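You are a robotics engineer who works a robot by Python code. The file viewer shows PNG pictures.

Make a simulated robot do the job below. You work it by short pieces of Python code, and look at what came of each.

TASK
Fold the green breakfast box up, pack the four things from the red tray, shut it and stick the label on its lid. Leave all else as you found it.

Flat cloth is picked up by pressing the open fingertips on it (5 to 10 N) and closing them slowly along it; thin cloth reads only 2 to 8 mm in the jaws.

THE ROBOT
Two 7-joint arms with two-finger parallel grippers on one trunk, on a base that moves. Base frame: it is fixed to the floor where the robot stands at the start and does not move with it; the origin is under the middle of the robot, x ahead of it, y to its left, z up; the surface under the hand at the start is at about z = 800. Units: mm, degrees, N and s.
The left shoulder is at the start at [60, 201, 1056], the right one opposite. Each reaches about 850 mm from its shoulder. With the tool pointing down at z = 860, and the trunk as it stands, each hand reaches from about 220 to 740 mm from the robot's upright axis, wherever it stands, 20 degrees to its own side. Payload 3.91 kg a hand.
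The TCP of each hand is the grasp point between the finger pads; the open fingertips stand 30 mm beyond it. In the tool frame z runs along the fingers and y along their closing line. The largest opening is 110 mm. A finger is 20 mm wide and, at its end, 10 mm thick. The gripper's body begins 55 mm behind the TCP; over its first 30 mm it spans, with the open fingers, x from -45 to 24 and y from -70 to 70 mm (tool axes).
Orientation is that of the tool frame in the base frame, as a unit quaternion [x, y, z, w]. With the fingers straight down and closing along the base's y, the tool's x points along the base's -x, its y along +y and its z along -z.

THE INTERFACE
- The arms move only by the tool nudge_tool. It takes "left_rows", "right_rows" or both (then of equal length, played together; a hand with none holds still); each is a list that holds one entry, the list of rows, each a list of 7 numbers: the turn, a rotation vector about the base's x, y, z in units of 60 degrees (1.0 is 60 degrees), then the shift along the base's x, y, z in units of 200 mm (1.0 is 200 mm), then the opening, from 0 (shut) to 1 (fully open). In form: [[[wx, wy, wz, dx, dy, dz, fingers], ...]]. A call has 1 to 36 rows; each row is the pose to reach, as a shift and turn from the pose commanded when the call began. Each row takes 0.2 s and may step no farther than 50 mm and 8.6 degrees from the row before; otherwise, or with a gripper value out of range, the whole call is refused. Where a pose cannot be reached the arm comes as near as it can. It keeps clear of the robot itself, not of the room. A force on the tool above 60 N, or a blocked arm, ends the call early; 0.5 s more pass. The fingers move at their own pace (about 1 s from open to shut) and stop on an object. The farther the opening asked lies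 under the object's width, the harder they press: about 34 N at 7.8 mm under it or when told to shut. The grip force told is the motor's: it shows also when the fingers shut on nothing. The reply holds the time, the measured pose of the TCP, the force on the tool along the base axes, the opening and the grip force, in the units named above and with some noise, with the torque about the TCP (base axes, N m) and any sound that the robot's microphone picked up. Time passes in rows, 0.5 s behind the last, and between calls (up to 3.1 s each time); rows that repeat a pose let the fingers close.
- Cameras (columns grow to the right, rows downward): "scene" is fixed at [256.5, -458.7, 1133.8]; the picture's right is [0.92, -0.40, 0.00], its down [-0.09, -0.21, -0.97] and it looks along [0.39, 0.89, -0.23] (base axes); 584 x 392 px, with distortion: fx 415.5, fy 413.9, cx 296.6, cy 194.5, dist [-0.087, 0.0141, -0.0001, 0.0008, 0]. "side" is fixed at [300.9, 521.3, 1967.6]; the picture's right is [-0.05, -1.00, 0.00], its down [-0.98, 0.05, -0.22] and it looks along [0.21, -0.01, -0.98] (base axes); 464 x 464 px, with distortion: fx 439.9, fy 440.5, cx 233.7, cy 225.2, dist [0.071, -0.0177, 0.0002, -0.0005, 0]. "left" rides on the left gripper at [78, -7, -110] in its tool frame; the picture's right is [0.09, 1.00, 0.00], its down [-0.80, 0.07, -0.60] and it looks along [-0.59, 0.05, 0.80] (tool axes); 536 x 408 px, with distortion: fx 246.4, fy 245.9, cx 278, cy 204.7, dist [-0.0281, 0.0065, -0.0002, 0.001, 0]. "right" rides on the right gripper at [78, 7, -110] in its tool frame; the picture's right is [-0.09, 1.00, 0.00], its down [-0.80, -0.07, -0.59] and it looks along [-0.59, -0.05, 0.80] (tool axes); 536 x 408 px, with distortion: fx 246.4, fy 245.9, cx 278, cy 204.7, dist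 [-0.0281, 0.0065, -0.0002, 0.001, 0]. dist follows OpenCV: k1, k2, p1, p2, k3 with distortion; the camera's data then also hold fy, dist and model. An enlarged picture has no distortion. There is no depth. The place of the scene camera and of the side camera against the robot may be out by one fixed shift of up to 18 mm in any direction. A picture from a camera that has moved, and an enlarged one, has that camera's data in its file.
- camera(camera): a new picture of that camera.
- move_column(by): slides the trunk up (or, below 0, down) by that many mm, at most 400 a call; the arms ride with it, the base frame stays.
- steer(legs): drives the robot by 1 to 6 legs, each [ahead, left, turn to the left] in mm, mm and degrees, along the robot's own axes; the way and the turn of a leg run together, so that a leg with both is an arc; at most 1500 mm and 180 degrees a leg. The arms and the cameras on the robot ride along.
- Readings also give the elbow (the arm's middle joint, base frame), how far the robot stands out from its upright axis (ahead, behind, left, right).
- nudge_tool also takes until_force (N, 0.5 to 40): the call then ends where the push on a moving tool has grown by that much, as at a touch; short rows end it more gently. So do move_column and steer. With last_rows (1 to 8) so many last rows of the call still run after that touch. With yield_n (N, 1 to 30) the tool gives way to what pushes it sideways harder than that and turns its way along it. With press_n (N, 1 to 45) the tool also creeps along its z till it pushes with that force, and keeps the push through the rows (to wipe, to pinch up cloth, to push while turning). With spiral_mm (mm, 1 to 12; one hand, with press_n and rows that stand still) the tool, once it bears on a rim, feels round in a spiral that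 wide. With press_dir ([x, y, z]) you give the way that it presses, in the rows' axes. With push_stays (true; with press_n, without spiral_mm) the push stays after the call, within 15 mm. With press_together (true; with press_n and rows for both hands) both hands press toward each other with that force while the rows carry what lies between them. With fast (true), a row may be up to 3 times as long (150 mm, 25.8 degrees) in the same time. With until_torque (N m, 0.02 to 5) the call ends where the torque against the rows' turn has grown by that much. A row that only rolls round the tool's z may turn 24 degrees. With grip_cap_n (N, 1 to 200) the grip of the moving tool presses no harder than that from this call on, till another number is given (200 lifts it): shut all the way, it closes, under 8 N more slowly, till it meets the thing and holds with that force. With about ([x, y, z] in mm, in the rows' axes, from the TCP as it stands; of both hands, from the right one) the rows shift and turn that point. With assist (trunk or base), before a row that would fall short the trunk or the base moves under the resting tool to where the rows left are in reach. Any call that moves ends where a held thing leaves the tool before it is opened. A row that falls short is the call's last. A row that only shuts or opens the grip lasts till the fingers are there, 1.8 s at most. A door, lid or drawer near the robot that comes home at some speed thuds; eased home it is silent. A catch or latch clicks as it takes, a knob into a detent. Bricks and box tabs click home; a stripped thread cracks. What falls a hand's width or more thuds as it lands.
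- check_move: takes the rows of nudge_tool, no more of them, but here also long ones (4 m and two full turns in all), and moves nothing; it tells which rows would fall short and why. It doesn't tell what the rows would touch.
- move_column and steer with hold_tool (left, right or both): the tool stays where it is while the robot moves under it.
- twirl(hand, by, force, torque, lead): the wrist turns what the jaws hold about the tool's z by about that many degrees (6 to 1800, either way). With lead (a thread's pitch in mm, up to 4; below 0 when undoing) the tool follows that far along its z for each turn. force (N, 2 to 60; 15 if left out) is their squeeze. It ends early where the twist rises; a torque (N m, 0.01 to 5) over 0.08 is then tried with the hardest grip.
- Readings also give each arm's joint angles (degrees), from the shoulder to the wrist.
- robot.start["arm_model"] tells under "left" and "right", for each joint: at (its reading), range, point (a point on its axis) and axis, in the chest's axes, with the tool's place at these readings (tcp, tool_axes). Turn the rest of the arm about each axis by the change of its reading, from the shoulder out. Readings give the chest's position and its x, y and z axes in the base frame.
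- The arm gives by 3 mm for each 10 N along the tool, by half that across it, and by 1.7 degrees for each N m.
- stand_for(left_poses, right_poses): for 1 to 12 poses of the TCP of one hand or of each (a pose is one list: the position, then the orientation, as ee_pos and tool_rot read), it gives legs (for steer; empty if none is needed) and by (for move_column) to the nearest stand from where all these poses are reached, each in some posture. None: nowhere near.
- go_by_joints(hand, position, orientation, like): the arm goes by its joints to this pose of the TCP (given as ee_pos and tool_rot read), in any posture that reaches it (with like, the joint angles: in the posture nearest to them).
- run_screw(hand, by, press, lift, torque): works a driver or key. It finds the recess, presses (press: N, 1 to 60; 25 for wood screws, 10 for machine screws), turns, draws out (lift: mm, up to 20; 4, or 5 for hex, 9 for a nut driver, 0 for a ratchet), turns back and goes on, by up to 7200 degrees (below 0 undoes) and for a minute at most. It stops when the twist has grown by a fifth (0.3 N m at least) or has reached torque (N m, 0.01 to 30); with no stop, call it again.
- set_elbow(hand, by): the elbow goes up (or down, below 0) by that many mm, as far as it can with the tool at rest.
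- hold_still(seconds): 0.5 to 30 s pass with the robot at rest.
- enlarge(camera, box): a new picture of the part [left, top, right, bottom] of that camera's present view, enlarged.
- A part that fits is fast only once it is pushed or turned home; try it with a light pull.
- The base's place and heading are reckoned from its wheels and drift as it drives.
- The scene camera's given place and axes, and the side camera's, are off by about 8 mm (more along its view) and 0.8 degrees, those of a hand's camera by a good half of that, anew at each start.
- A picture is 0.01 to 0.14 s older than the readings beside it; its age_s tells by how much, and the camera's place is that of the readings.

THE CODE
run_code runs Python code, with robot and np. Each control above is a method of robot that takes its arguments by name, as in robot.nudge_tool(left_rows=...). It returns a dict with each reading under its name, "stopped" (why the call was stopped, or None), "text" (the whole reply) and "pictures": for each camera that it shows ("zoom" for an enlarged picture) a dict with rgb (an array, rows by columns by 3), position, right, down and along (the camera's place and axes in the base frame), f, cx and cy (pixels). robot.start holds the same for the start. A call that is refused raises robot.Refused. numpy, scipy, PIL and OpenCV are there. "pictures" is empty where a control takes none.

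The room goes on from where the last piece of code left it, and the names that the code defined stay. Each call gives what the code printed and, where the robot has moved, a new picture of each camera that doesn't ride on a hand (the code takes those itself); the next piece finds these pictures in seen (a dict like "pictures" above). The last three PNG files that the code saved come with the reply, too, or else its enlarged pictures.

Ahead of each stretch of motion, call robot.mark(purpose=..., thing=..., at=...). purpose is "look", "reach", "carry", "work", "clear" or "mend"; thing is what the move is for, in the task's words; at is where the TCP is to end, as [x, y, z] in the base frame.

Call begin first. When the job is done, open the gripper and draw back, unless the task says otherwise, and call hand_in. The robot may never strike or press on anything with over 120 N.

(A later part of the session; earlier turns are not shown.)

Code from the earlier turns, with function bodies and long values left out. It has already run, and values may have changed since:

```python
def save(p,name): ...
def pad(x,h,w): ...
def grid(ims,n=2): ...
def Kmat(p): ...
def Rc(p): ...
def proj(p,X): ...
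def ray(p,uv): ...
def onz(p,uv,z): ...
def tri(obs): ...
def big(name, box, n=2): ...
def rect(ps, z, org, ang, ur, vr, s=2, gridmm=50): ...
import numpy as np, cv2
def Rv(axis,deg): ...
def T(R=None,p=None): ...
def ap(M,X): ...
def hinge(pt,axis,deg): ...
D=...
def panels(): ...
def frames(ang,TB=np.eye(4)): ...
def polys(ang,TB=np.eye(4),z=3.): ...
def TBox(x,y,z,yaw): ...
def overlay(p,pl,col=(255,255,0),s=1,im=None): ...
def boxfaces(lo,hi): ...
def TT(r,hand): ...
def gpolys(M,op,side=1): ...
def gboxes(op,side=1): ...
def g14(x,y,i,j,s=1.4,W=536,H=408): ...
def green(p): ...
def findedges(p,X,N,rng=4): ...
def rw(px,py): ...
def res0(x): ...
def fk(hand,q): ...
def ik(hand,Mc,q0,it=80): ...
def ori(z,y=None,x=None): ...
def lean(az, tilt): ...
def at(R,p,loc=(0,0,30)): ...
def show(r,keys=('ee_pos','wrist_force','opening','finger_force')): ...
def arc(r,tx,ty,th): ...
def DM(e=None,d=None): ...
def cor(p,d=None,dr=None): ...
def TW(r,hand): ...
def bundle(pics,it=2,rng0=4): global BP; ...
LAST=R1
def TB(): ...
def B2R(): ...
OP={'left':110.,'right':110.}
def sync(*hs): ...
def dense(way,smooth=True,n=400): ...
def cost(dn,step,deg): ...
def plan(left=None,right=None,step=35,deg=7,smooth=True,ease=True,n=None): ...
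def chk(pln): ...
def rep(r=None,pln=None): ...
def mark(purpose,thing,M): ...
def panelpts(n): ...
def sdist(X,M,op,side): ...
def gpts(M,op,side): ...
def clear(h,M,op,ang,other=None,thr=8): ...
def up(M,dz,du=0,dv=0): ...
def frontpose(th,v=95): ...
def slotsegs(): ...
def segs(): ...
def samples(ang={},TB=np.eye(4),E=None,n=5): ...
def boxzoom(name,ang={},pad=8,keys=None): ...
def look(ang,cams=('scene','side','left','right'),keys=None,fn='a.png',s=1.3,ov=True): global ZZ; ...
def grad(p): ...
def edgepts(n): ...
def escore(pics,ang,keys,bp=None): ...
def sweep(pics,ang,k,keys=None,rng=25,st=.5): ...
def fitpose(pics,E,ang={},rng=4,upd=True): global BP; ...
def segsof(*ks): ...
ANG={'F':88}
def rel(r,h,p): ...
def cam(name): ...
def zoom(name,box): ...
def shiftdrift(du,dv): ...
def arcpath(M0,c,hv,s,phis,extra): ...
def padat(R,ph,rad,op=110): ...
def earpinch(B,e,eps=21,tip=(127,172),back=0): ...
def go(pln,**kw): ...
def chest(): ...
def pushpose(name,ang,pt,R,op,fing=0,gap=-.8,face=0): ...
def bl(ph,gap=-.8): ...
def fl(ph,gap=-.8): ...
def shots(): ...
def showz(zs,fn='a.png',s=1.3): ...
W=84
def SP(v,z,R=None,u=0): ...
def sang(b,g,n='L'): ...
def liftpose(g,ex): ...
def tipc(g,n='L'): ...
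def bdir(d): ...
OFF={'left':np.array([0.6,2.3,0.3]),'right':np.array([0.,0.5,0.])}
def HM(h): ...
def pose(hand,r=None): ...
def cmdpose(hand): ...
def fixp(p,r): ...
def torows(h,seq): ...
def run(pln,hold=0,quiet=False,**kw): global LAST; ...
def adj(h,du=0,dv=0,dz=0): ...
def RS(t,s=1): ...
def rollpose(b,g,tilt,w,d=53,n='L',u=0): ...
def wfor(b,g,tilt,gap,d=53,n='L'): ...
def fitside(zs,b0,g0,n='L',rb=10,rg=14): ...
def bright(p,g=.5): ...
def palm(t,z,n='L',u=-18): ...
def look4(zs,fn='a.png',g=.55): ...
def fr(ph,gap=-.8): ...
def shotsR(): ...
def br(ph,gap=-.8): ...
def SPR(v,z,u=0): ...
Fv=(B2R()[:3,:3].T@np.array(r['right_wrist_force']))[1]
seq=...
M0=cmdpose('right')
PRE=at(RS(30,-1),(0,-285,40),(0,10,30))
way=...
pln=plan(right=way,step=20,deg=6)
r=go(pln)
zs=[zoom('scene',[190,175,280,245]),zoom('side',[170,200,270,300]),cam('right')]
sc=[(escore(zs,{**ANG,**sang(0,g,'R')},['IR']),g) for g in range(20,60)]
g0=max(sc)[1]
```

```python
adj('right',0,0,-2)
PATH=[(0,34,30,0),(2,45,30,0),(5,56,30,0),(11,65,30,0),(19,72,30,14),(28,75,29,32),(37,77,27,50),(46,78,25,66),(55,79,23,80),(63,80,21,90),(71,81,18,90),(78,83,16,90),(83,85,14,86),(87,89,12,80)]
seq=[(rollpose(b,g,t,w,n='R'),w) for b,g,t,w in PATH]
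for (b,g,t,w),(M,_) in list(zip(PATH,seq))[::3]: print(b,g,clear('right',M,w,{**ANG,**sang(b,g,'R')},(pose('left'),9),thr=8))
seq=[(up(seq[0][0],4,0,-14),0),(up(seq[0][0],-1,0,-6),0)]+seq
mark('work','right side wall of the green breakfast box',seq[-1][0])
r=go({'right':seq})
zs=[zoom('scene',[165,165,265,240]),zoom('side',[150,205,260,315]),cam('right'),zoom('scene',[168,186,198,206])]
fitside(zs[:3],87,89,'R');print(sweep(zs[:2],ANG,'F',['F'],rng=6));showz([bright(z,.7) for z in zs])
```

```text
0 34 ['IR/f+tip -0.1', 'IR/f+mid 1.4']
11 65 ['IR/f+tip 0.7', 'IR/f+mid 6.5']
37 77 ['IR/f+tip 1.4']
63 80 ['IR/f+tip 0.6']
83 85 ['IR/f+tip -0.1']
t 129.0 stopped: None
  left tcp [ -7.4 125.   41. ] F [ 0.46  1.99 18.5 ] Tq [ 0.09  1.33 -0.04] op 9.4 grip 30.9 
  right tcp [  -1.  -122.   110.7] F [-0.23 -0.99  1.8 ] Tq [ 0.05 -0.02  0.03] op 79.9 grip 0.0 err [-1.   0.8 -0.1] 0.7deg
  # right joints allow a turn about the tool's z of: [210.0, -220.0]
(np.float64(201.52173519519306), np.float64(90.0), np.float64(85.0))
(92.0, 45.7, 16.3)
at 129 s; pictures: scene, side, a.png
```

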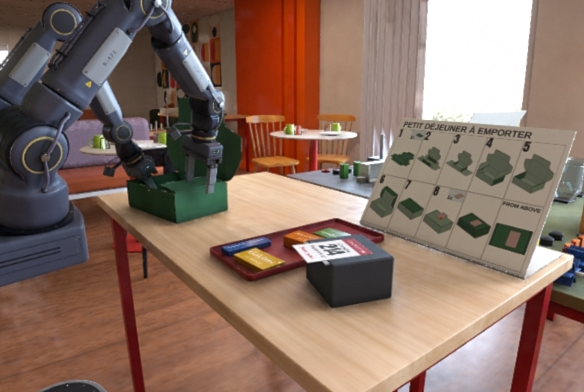

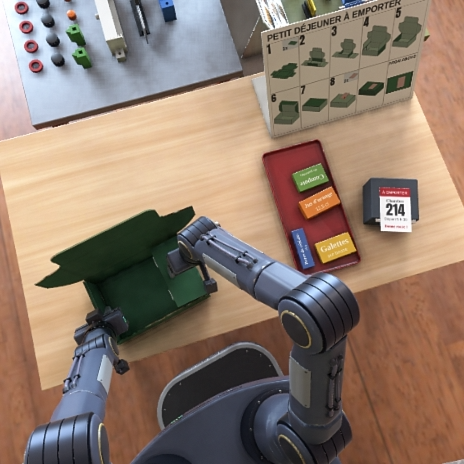

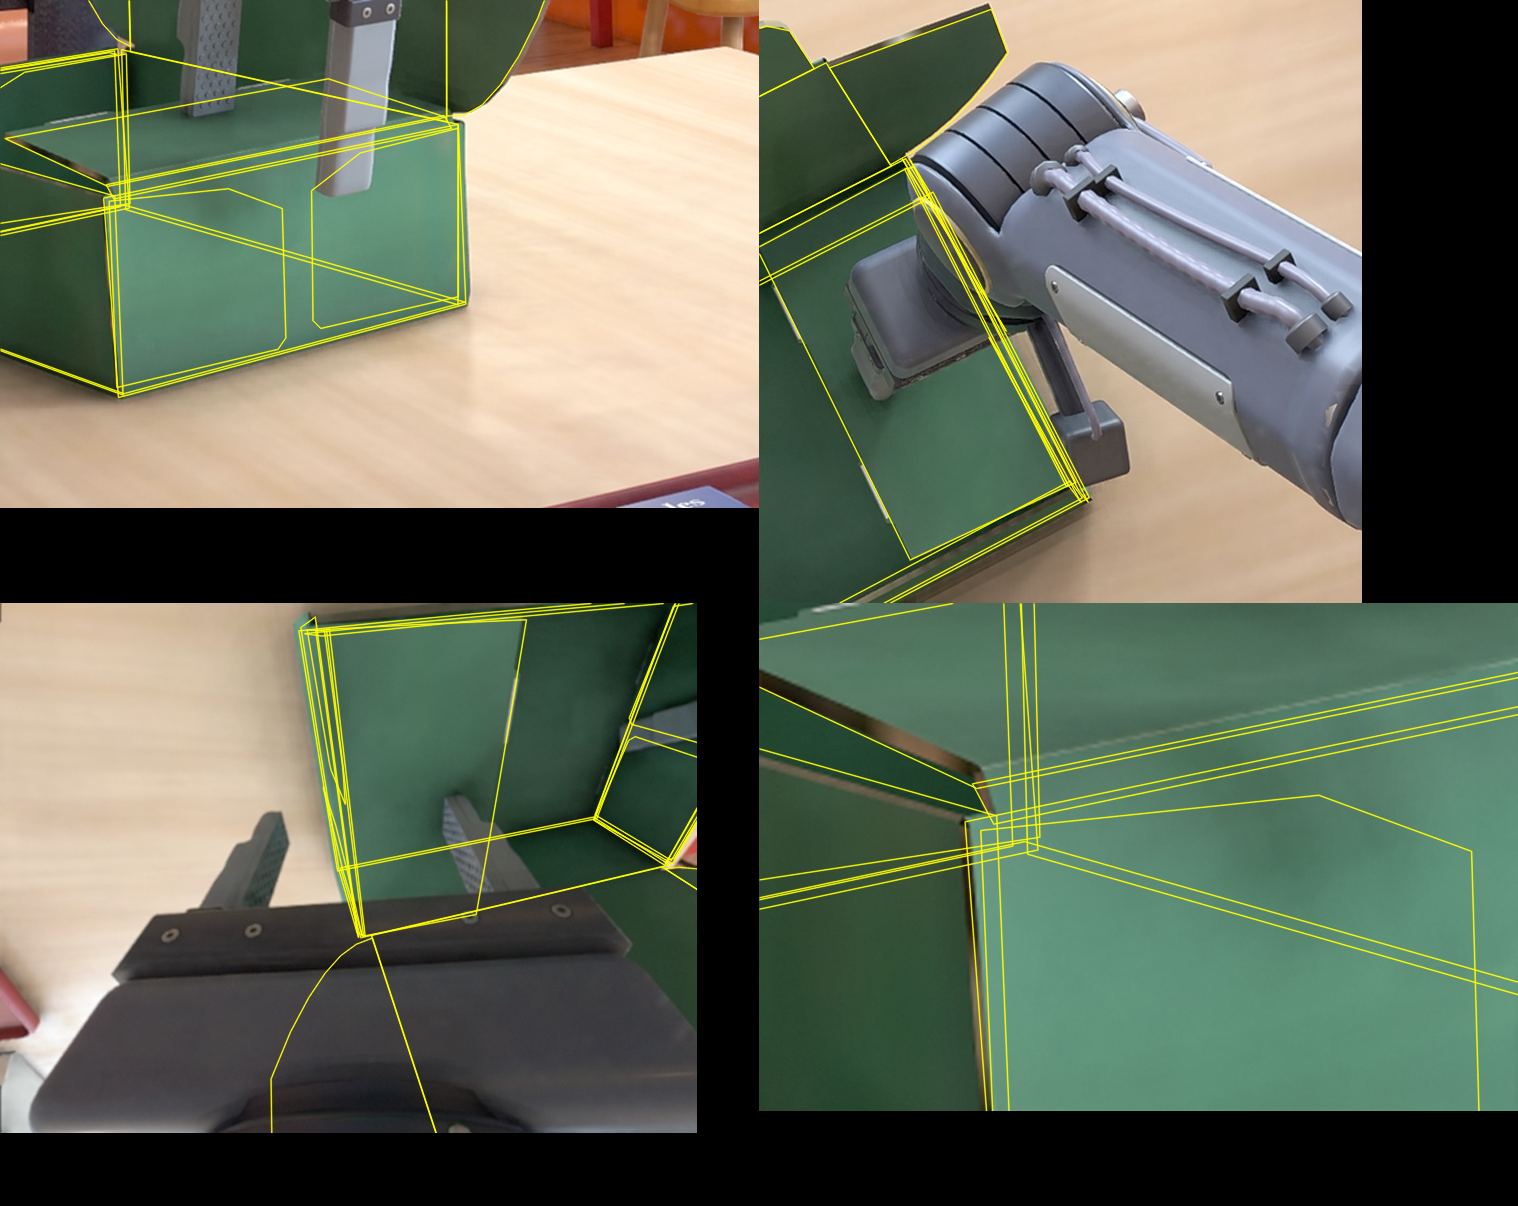

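```python
def rollpose2(b,g,tilt,w,ln,d=55,n='R',u=4):
    s=1 if n=='L' else -1;R=Rv((0,1,0),-ln)@RS(tilt,s);Fm=frames(sang(b,g,n))['I'+n];nrm=-Fm[:3,2];fing=-s
    C=ap(Fm,[u,s*(D['s2']+d),0]);cs=[np.array([x,fing*y,30.]) for y in (w/2,w/2+10) for x in (-10,10)]
    wts=np.array([-(nrm@(R@c)) for c in cs]);k=np.exp((wts-wts.max())/1.5);c0=(k[:,None]*np.array(cs)).sum(0)/k.sum()
    if g>160: c0[0]=9.
    M=at(R,C,c0);M[0,3]+=u-ap(M,[0,0,30])[0]
    X=ap(Fm,panelpts('I'+n));X=X[np.abs(X[:,0]-u)<50];idx=[3,4,5] if fing==-1 else [0,1,2]
    for it in range(60):
        if sdist(X,M,w,s)[idx].min()>=-.3: break
        M=T(None,nrm*.5)@M
    return M
def wfor2(b,g,tilt,ln,gap,n='R'):
    s=1 if n=='L' else -1;M=rollpose2(b,g,tilt,30,ln,n=n);a=ap(M,[0,-s*15,30])
    return (D['b']+1.5+gap-s*a[1])/np.cos(np.radians(tilt))
print((Rv((0,1,0),-28)@RS(0,-1)).round(2),palm(28,86,'R')[:3,:3].round(2))
seq=[(rollpose2(89.5,92,11,73,3),73),(rollpose2(89.5,99,10,67,7),67)];gs=[92,99]
for g,t,ln,gap in ((108,9,12,2),(119,6,17,1.5),(130,4,22,1),(140,2,26,.5),(149,0,28,.5),(157,0,28,.5)):
    w=wfor2(89.5,g,t,ln,gap);seq.append((rollpose2(89.5,g,t,w,ln),w));gs.append(g)
for (M,w),g in zip(seq,gs): print(g,round(w),M[:3,3].round(0),clear('right',M,w,{**ANG,**sang(89.5,g,'R')},(pose('left'),9),thr=3))
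print(chk({'right':seq}))
```

```text
[[-0.88  0.    0.47]
 [ 0.    1.    0.  ]
 [-0.47  0.   -0.88]] [[-0.88  0.    0.47]
 [-0.    1.   -0.  ]
 [-0.47 -0.   -0.88]]
92 73 [   2. -112.  107.] ['IR/f+tip -0.2']
99 67 [   0. -108.  102.] ['IR/f+tip -0.1']
108 61 [  -2. -106.   95.] ['eBR/f-tip -0.3', 'SR/f-tip 1.5', 'IR/f+tip 0.3']
119 57 [  -5. -105.   87.] ['eBR/f-tip -0.9', 'SR/f-tip 1.1', 'IR/f+tip 0.4']
130 51 [  -7. -107.   79.] ['eBR/f-tip -1.4', 'SR/f-tip 0.6', 'SR/f-mid 2.3', 'IR/f+tip 0.4']
140 44 [  -9. -109.   72.] ['eBR/f-tip -1.9', 'SR/f-tip 0.1', 'SR/f-mid 0.9', 'spR/f-mid 2.0', 'IR/f+tip 0.6']
149 38 [ -10. -111.   66.] ['eBR/f-tip -2.0', 'SR/f-tip -0.1', 'SR/f-mid -0.2', 'spR/f-mid 0.9', 'IR/f+tip 1.0']
157 31 [ -10. -114.   62.] ['eBR/f-tip -2.0', 'SR/f-tip -0.0', 'SR/f-mid -0.2', 'spR/f-mid 1.0', 'IR/f+tip 0.9']
every row is in reach
at 129 s; pictures: scene, side
```

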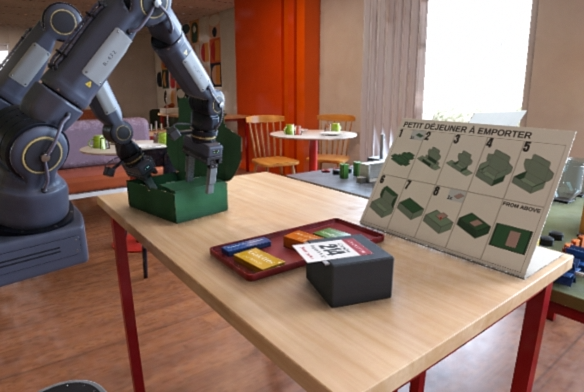

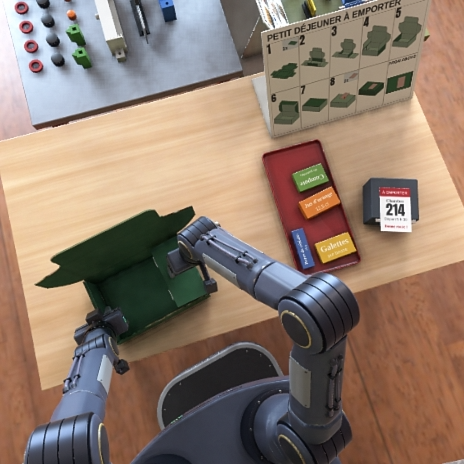

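```python
import inspect,time
for M,o in seq: print(np.round(M[:3,3],1),np.round(M[:3,2],2),round(o,1))
print(np.round(pose('right'),2)); print(np.round(pose('left'),2)); print(ANG); print(OP)
```

```text
[   2.5 -112.1  106.8] [ 0.05  0.19 -0.98] 73
[   0.4 -108.   101.7] [ 0.12  0.17 -0.98] 67
[  -2.2 -105.6   94.7] [ 0.21  0.16 -0.97] 61.2
[  -4.7 -105.4   86.7] [ 0.29  0.1  -0.95] 57.0
[  -7.2 -106.7   78.5] [ 0.37  0.07 -0.92] 51.1
[  -9.1 -108.5   71.8] [ 0.44  0.03 -0.9 ] 44.2
[ -10.1 -110.8   66.4] [ 0.47  0.   -0.88] 37.5
[ -10.1 -114.1   61.9] [ 0.47  0.   -0.88] 31.0
[[  -1.     -0.     -0.     -0.96]
 [  -0.      0.98    0.22 -122.02]
 [   0.      0.22   -0.98  110.71]
 [   0.      0.      0.      1.  ]]
[[ -0.89   0.01   0.45  -7.37]
 [  0.01   1.    -0.   125.03]
 [ -0.45  -0.    -0.89  41.01]
 [  0.     0.     0.     1.  ]]
{'F': 92.0, 'eFR': 91.5, 'eFL': 90, 'eBL': 90, 'B': 87.0, 'lid': 0, 'SL': 90, 'spL': 90, 'IL': 90, 'eBR': 86.0, 'SR': np.float64(90.0), 'spR': np.float64(42.5), 'IR': np.float64(42.5)}
{'left': 0, 'right': 80}
at 129 s; pictures: none, as the robot has not moved
```

```python
mark('work','right inner wall of the breakfast box',seq[-1][0])
r=go({'right':seq},until_force=12)
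zoom('side',[150,130,290,270]) if False else None
```

```text
t 131.4 stopped: stopped in row 6 (right hand): the force on the tool changed by as much as was asked; the commanded pose now lies on the row's line, as far along as the tool got
  left tcp [ -9.  127.1  40.1] F [0.36 3.46 2.7 ] Tq [ 0.04 -0.45 -0.07] op 9.4 grip 31.8 
  right tcp [  -5.3 -108.1   85.2] F [ 0.22 -3.39 -0.4 ] Tq [-0.05  0.   -0.03] op 44.7 grip 2.0 err [ 4.8  6.  23.3] 9.4deg
  # right joints allow a turn about the tool's z of: [220.0, -240.0]
  # stopped in row 6 (right hand): the force on the tool changed by as much as was asked; the commanded pose now lies on the row's line, as far along as the tool got
at 131 s; pictures: scene, side
```

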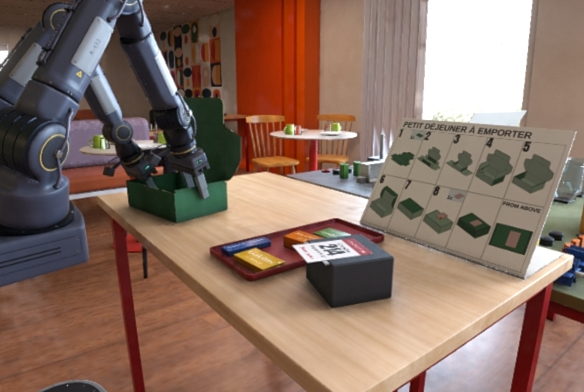

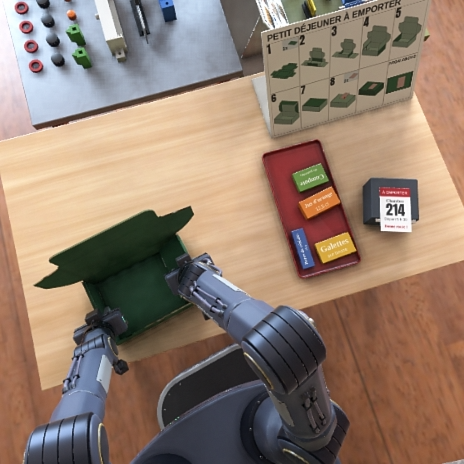

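```python
print(LAST['text'])
print(np.round(cmdpose('right'),2))
zs=[zoom('scene',[115,140,245,230]),zoom('side',[130,210,240,320]),cam('right'),cam('left')]
look4(zs)
```

```text
time_s: 131.4
left_ee_pos: [351.5, 832.6, 839.9]
left_tool_rot: [-0.206, 0.951, 0.049, 0.223]
left_wrist_force: [-1.1, 3.3, 2.7]
left_ft_torque: [0.22, -0.39, -0.07]
left_opening: 9.4
left_finger_force: 31.8
left_joint angles: [-41.0, 50.4, -34.6, 118.4, 15.0, -3.0, 1.7]
left_elbow: [156.0, 741.4, 1310.9]
right_ee_pos: [452.4, 620.7, 884.7]
right_tool_rot: [-0.214, 0.961, 0.076, 0.16]
right_wrist_force: [1.6, -3.0, -0.4]
right_ft_torque: [-0.05, -0.02, -0.03]
right_opening: 44.7
right_finger_force: 2.0
right_joint angles: [-27.5, 37.5, -20.0, 114.4, -26.5, 14.5, 33.8]
right_elbow: [276.7, 446.9, 1334.4]
right joints allow a turn about the tool's z of: [220.0, -240.0]
trunk travel left (down, up): [-495.0, 95.0]
robot x, y, heading: [-34.3, 534.3, 24.7]
stands out: [500.0, 287.0, 299.0, 296.0]
chest position: [-29.0, 532.3, 1051.0]
chest axes: [[0.9097, 0.4152, -0.0019], [-0.4152, 0.9097, 0.0002], [0.0018, 0.0006, 1.0]]
stopped in row 6 (right hand): the force on the tool changed by as much as was asked; the commanded pose now lies on the row's line, as far along as the tool got
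[[  -0.94   -0.03    0.34   -5.28]
 [   0.      1.      0.08 -108.08]
 [  -0.34    0.08   -0.94   85.21]
 [   0.      0.      0.      1.  ]]
at 131 s; pictures: a.png
```

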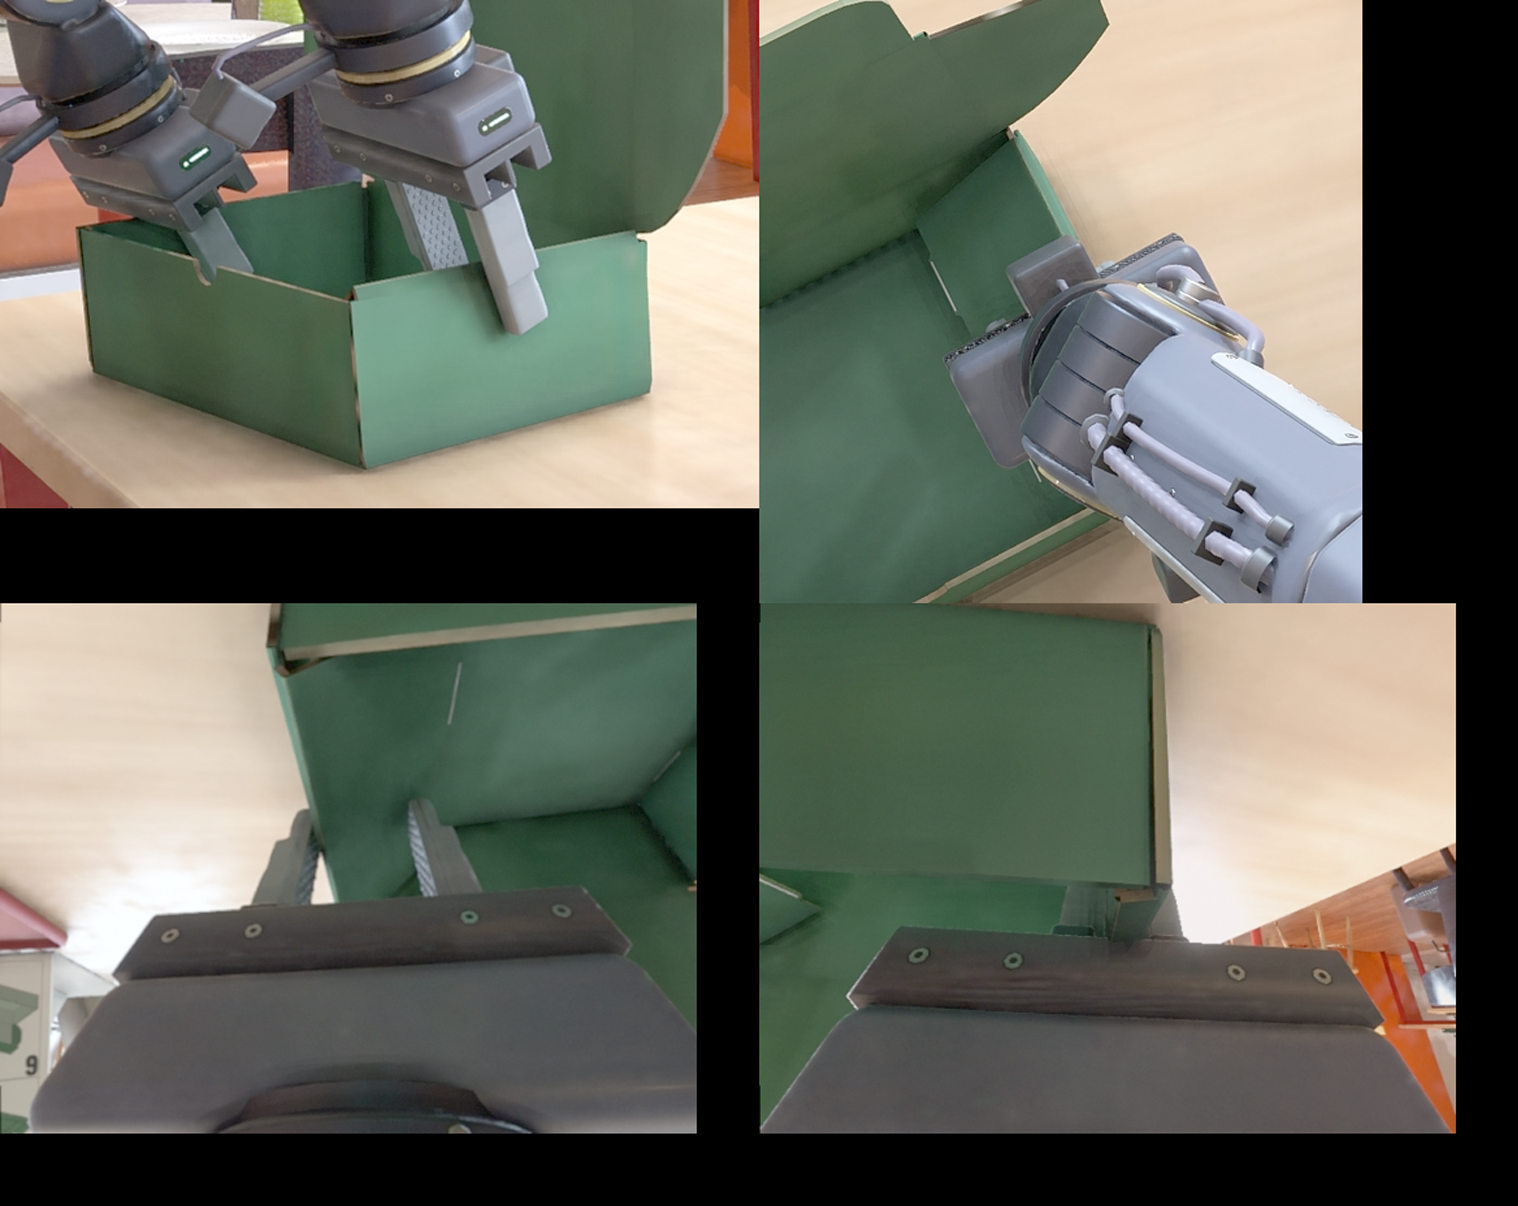

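```python
way=[(seq[5][0],46),(seq[6][0],39.5),(seq[7][0],33)]
for g in (163,169,174):
    w=wfor2(90,g,0,28,.6);M=rollpose2(90,g,0,w,28);way.append((M,w+1));print(g,round(w,1),M[:3,3].round(1))
w=wfor2(90,178,0,28,.2);M=rollpose2(90,178,0,w,28);print(w,M[:3,3].round(1))
print(palm(28,86.5,'R',-45)[:3,3].round(1), pose('left')[:3,3].round(1), ap(pose('left'),[24,0,-55]).round(1))
pl=plan(right=way,step=5,deg=3,ease=False)
for M,o in pl['right']: print(M[:3,3].round(1),round(o,1))
```

```text
163 26.0 [ -10.1 -116.7   59.4]
169 20.5 [ -10.1 -119.4   57.5]
174 15.8 [ -10.1 -121.8   56.4]
11.604806758185788 [ -10.1 -123.5   55.8]
[   2.  -124.    49.2] [ -9.  127.1  40.1] [-54.9 127.   78.7]
[  -6.7 -108.1   81.1] 35.5
[  -7.9 -108.2   76.8] 40.2
[  -9.  -108.5   72.6] 45.1
[  -9.9 -109.7   68.5] 41.8
[ -10.1 -111.9   64.8] 37.0
[ -10.1 -114.6   61.3] 31.8
[ -10.1 -117.9   58.5] 24.5
[ -10.1 -121.8   56.4] 16.8
at 131 s; pictures: none, as the robot has not moved
```

```python
OP['right']=46
way[-1]=(up(way[-1][0],0,1),16.8)
way.append((up(rollpose2(90,178,0,11.6,28),0,2),11.5))
pl=plan(right=way,step=5,deg=3,ease=False)
for M,o in pl['right']: print(M[:3,3].round(1),round(o,1))
mark('work','right inner wall of the breakfast box',way[-1][0])
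r=go(pl,until_force=22)
zs=[zoom('scene',[115,140,245,230]),zoom('side',[130,210,240,320]),cam('right'),cam('left')]
look4(zs)
```

```text
[  -6.8 -108.1   80.8] 46.0
[  -8.1 -108.3   76.3] 46.0
[  -9.1 -108.5   71.7] 46.0
[ -10.  -110.2   67.5] 40.6
[ -10.1 -112.7   63.6] 35.4
[ -10.1 -115.8   60.1] 28.9
[ -10.1 -119.6   57.4] 21.1
[  -8.1 -123.5   55.8] 11.5
t 133.4 stopped: None
  left tcp [ -9.1 126.7  40.1] F [1.08 2.14 6.6 ] Tq [ 0.05  1.18 -0.01] op 9.4 grip 31.4 
  right tcp [  -8.2 -122.3   58.6] F [-2.5  -0.18  8.  ] Tq [ 0.04  0.01 -0.03] op 13.4 grip 7.5 err [-0.2  1.2  2.8] 0.4deg
  # right joints allow a turn about the tool's z of: [240.0, -160.0]
at 134 s; pictures: scene, side, a.png
```

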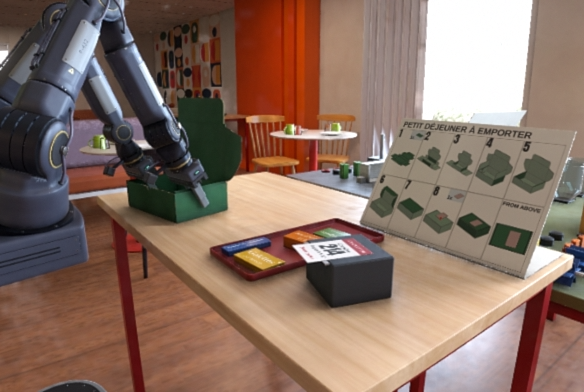

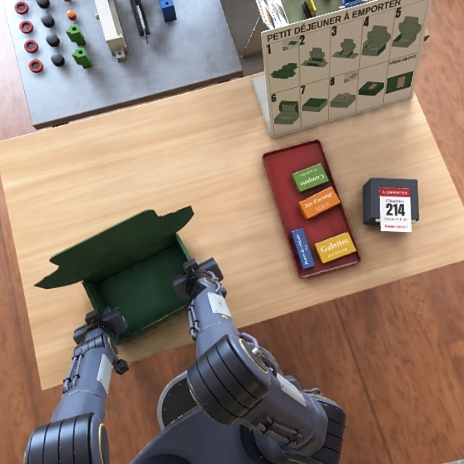

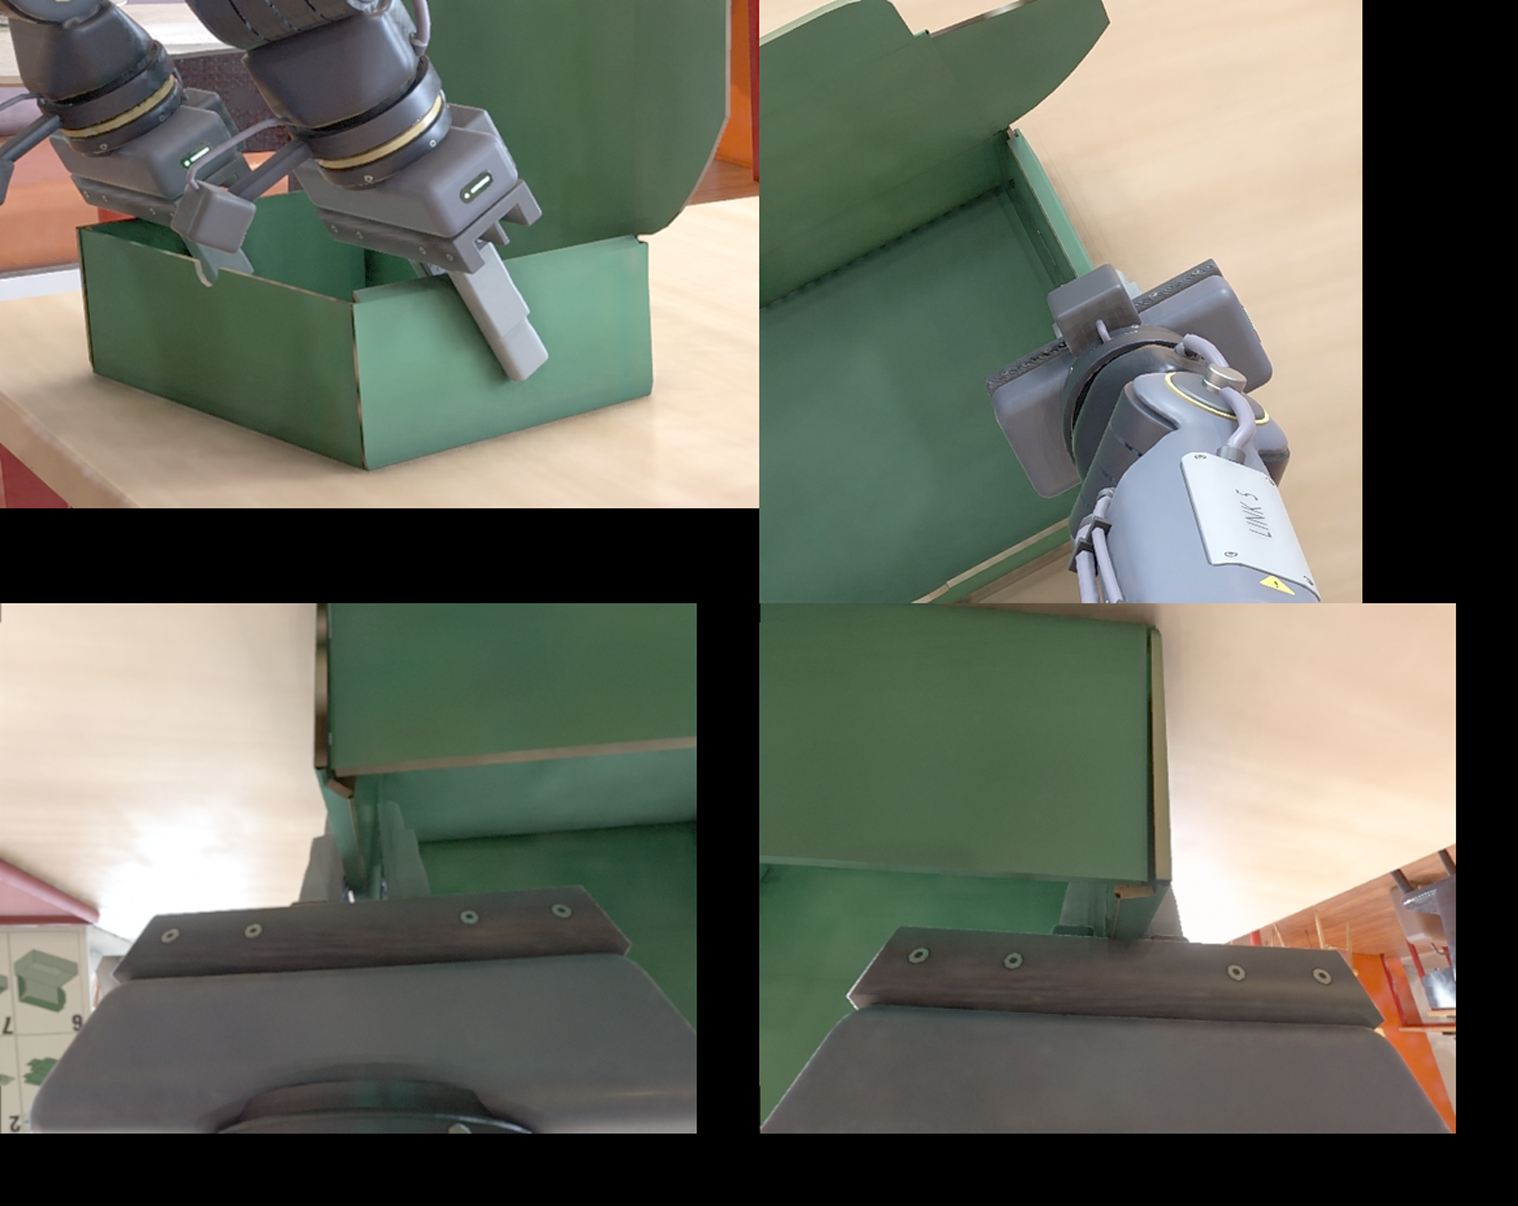

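```python
M=palm(28,87.5,'R',-55);M[1,3]=-123.3
mark('work','right side wall tabs of the breakfast box',up(M,-7))
pl=plan(right=[(M,8.3)],step=3,deg=3,ease=False)
r=go(pl,until_force=28)
if not r['stopped'] or True:
    pl={'right':[(cmdpose('right'),8.3)]*8}
    r=run(pl,press_n=30,press_dir=[0,0,-1])
print(ap(pose('right'),[24,0,-55]).round(1))
zs=[zoom('scene',[115,140,245,230]),zoom('side',[130,210,240,320]),cam('right'),cam('left')]
look4(zs)
```

```text
t 135.3 stopped: None
  left tcp [ -9.  126.7  40.1] F [0.65 2.89 3.  ] Tq [0.03 0.39 0.1 ] op 9.3 grip 30.7 
  right tcp [  -7.1 -124.9   54.4] F [-2.09 -4.11  9.6 ] Tq [ 0.17 -0.24  0.13] op 8.6 grip 33.4 err [ 0.9 -1.6  4.2] 0.6deg
  # right joints allow a turn about the tool's z of: [240.0, -140.0]
t 137.1 stopped: None
  left tcp [ -9.  126.7  40.1] F [1.8  2.26 2.6 ] Tq [0.01 0.36 0.1 ] op 9.3 grip 31.8 
  right tcp [  -7.5 -124.5   50.4] F [-0.87 -5.54 27.3 ] Tq [ 0.03 -0.1   0.  ] op 9.2 grip 18.8 err [ 0.5 -1.2  0.2] 0.8deg
  # right joints allow a turn about the tool's z of: [250.0, -130.0]
[ -55.  -124.5   87.1]
at 137 s; pictures: scene, side, a.png
```

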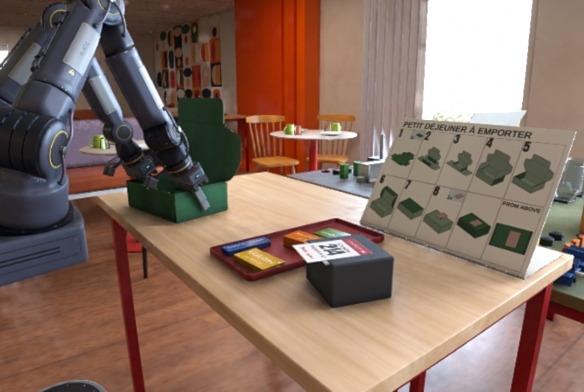

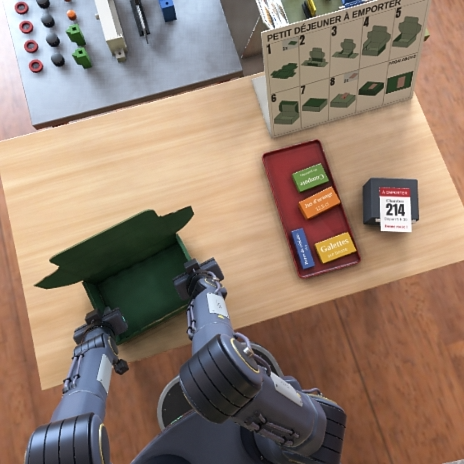

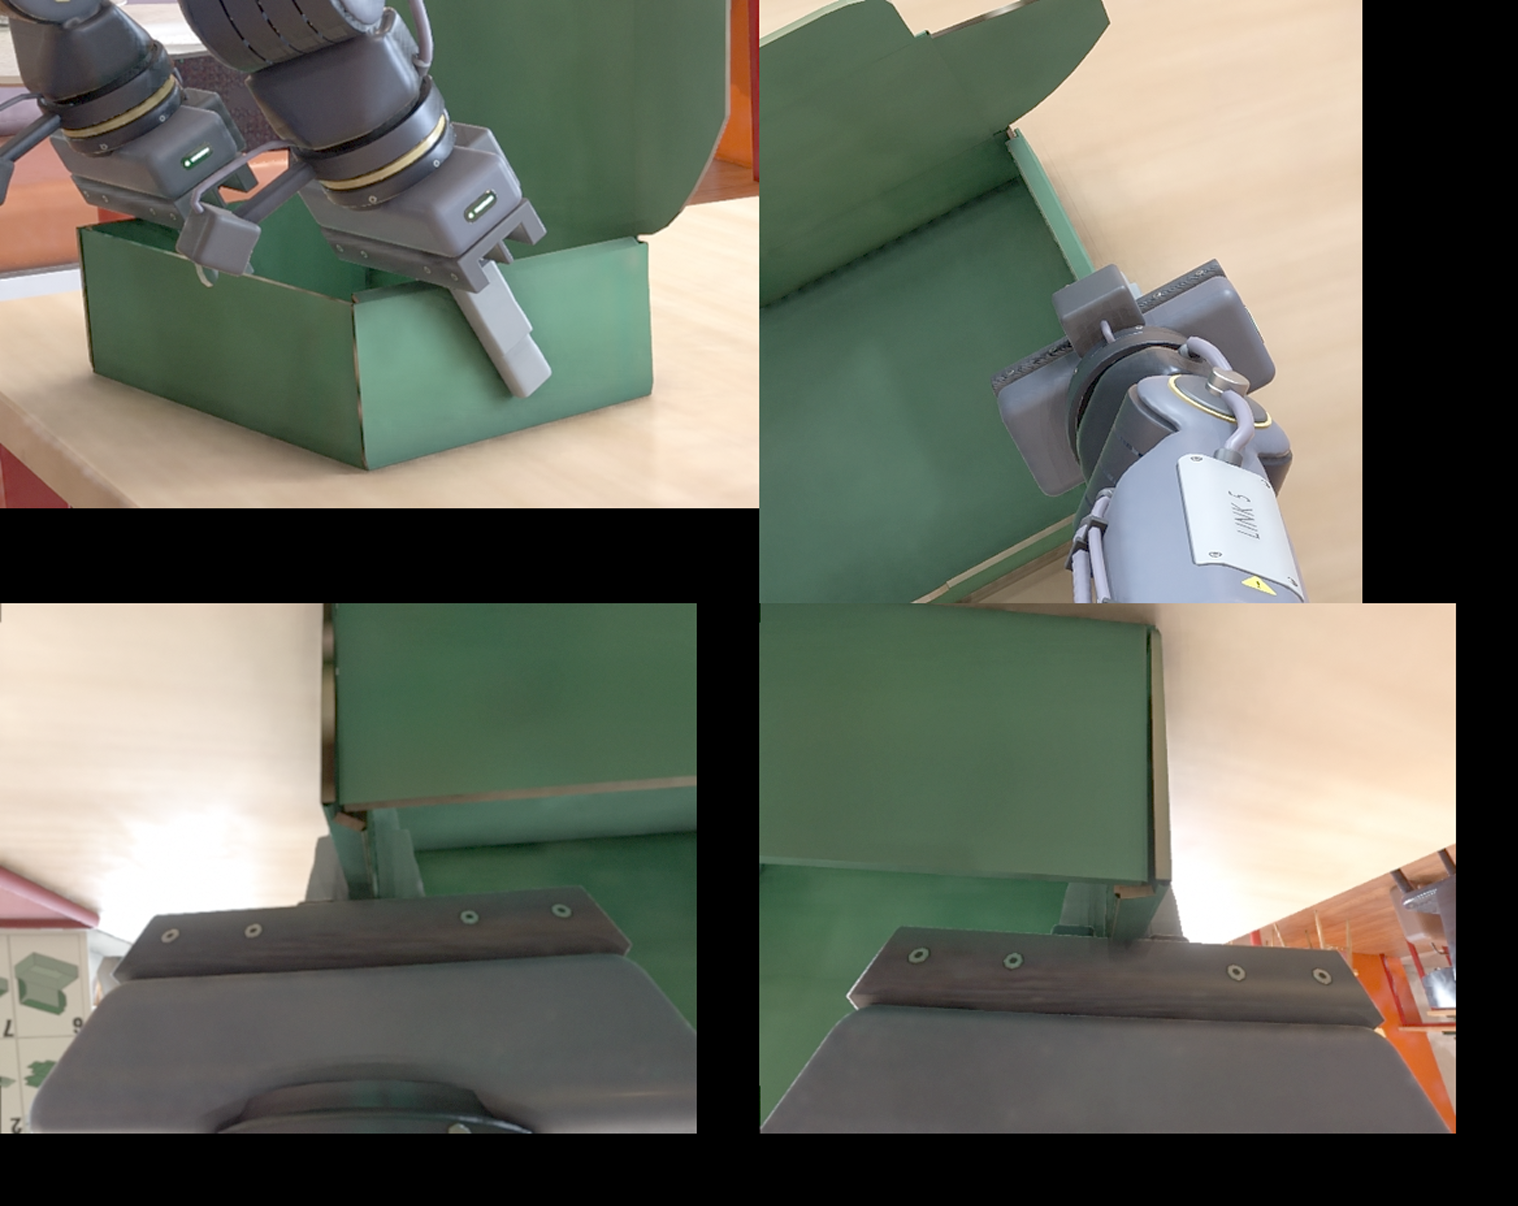

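```python
r=run({'right':[(cmdpose('right'),8.3)]*10},press_n=35,press_dir=[0,0,-1],grip_cap_n=10)
print(ap(pose('right'),[24,0,-55]).round(1))
zs=[zoom('scene',[115,140,245,230]),zoom('side',[130,210,240,320]),cam('right'),cam('left')]
look4(zs)
```

```text
t 139.3 stopped: None
  left tcp [ -9.  126.7  40.1] F [2.12 2.   2.7 ] Tq [0.06 0.51 0.05] op 9.3 grip 31.3 
  right tcp [  -8.  -123.8   45.8] F [-0.5  -8.12 35.1 ] Tq [-0.04  0.2  -0.03] op 9.1 grip 18.3 err [-0.5  0.8 -4.6] 0.4deg
  # right joints allow a turn about the tool's z of: [300.0, -110.0]
[ -55.3 -123.7   82.8]
at 139 s; pictures: scene, side, a.png
```

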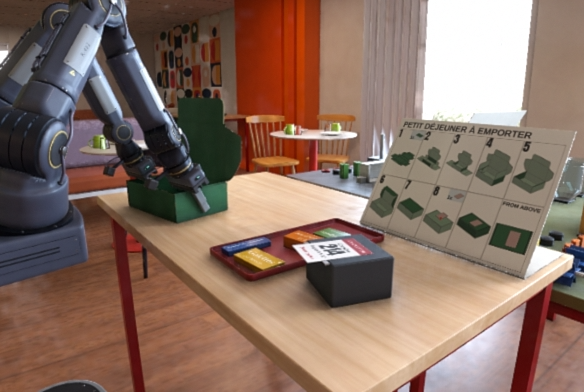

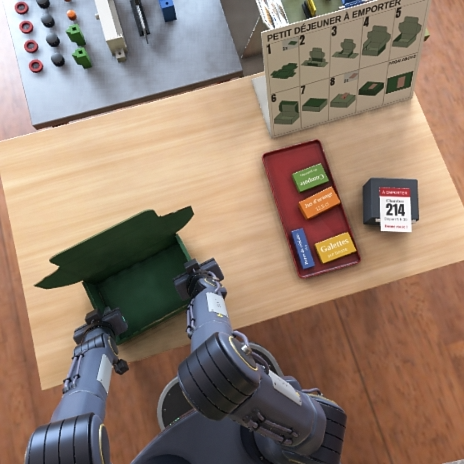

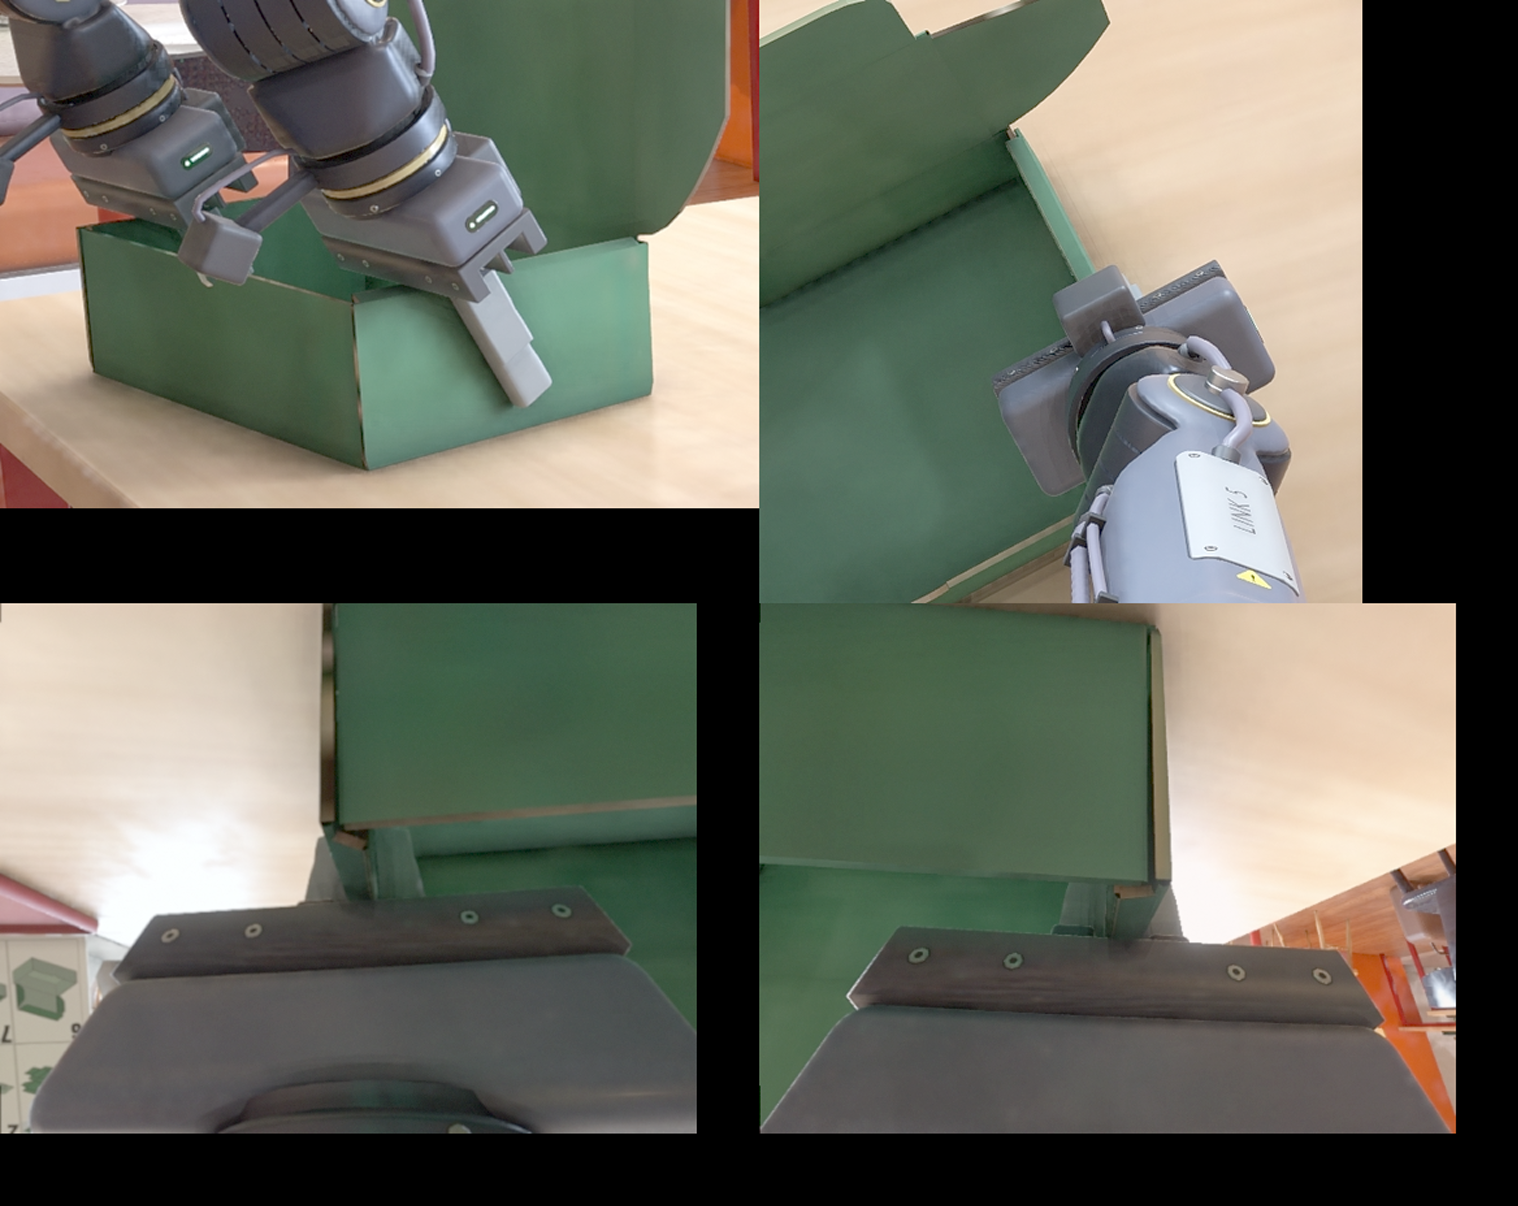

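```python
zs=[zoom('right',[225,130,345,240]),zoom('side',[160,225,205,270]),zoom('scene',[195,170,235,200]),zoom('left',[230,170,350,280])]
look4(zs,g=.5)
```

```text
at 139 s; pictures: a.png
```

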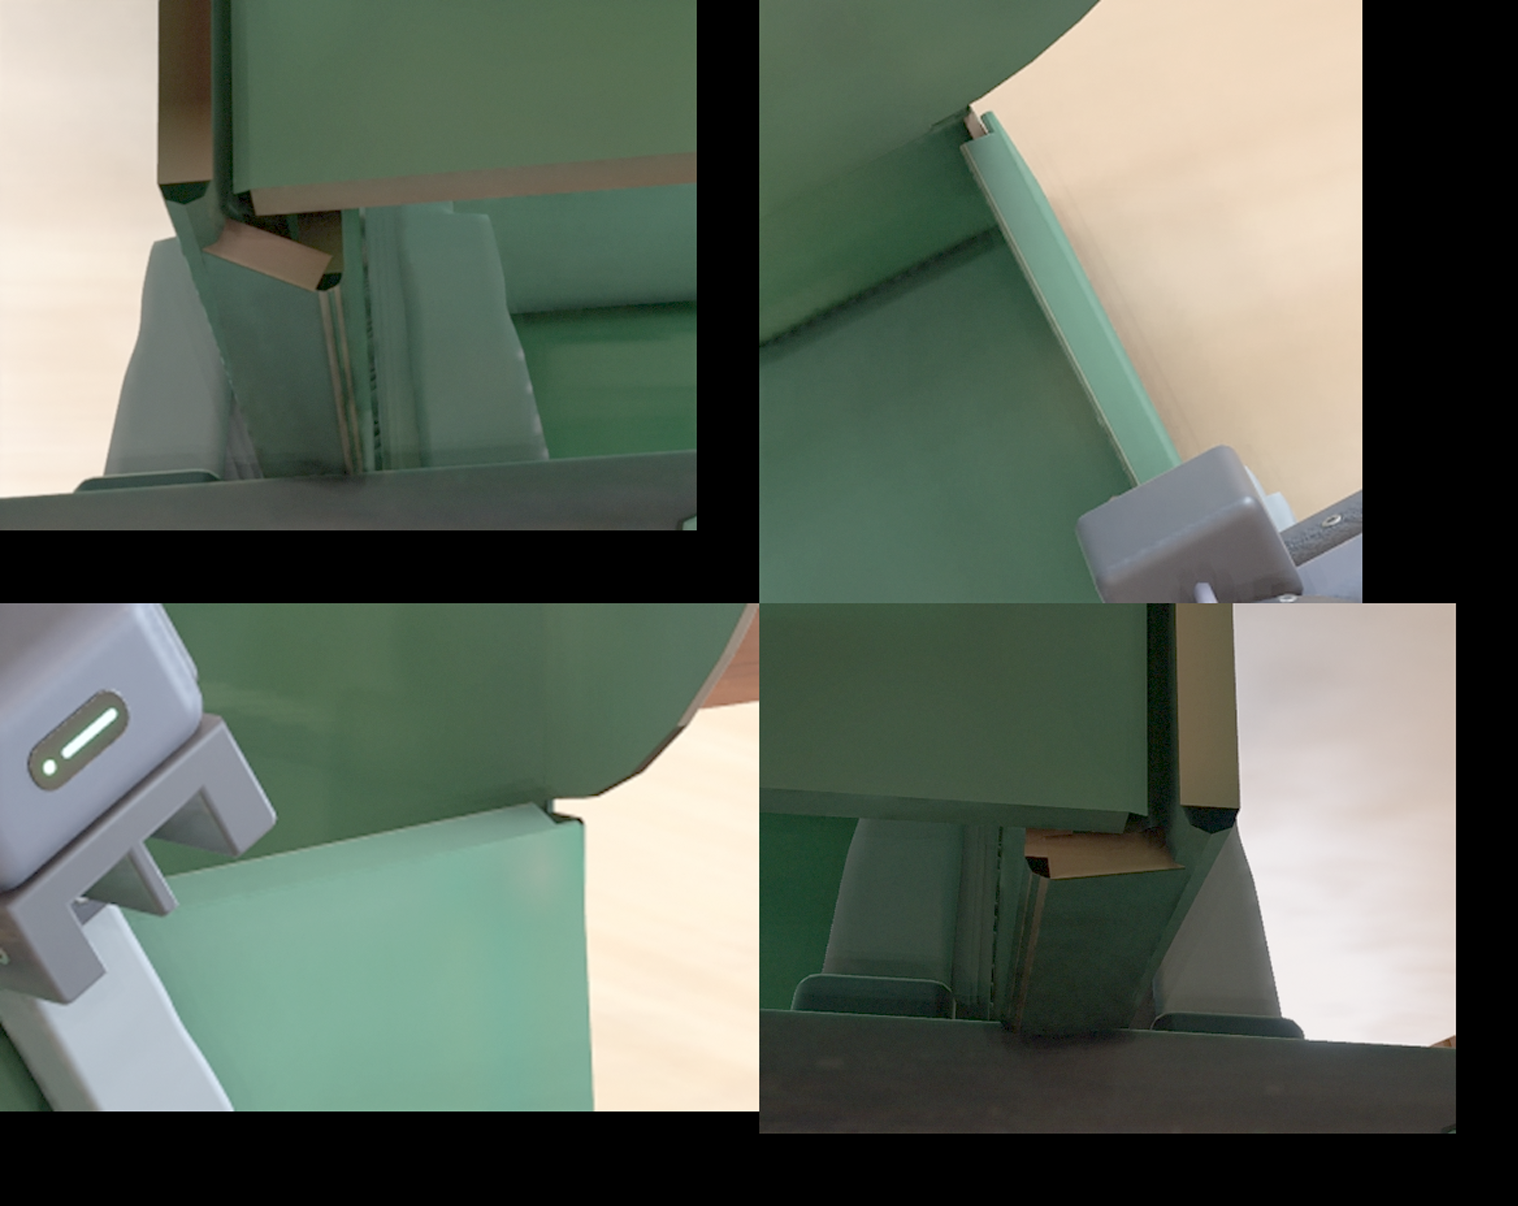

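```python
M=up(cmdpose('right'),0,0,-1.2)
r=run({'right':[(M,8.3)]*10},press_n=45,press_dir=[0,0,-1])
print(ap(pose('right'),[24,0,-55]).round(1))
zs=[zoom('right',[225,130,345,240]),zoom('side',[160,225,205,270]),zoom('scene',[195,170,235,200]),zoom('left',[230,170,350,280])]
look4(zs,g=.5)
```

```text
t 141.6 stopped: None
  left tcp [ -9.5 126.7  40.1] F [1.52 1.18 2.1 ] Tq [0.01 0.53 0.08] op 9.3 grip 31.6 
  right tcp [  -7.  -124.1   41.9] F [-2.02 -3.48 41.1 ] Tq [-0.15  0.61 -0.03] op 9.2 grip 19.3 err [ 1.   0.8 -3.9] 0.8deg
  # right joints allow a turn about the tool's z of: [300.0, -120.0]
  # heard: click, click
[ -53.7 -123.9   79.5]
at 142 s; pictures: scene, side, a.png
```

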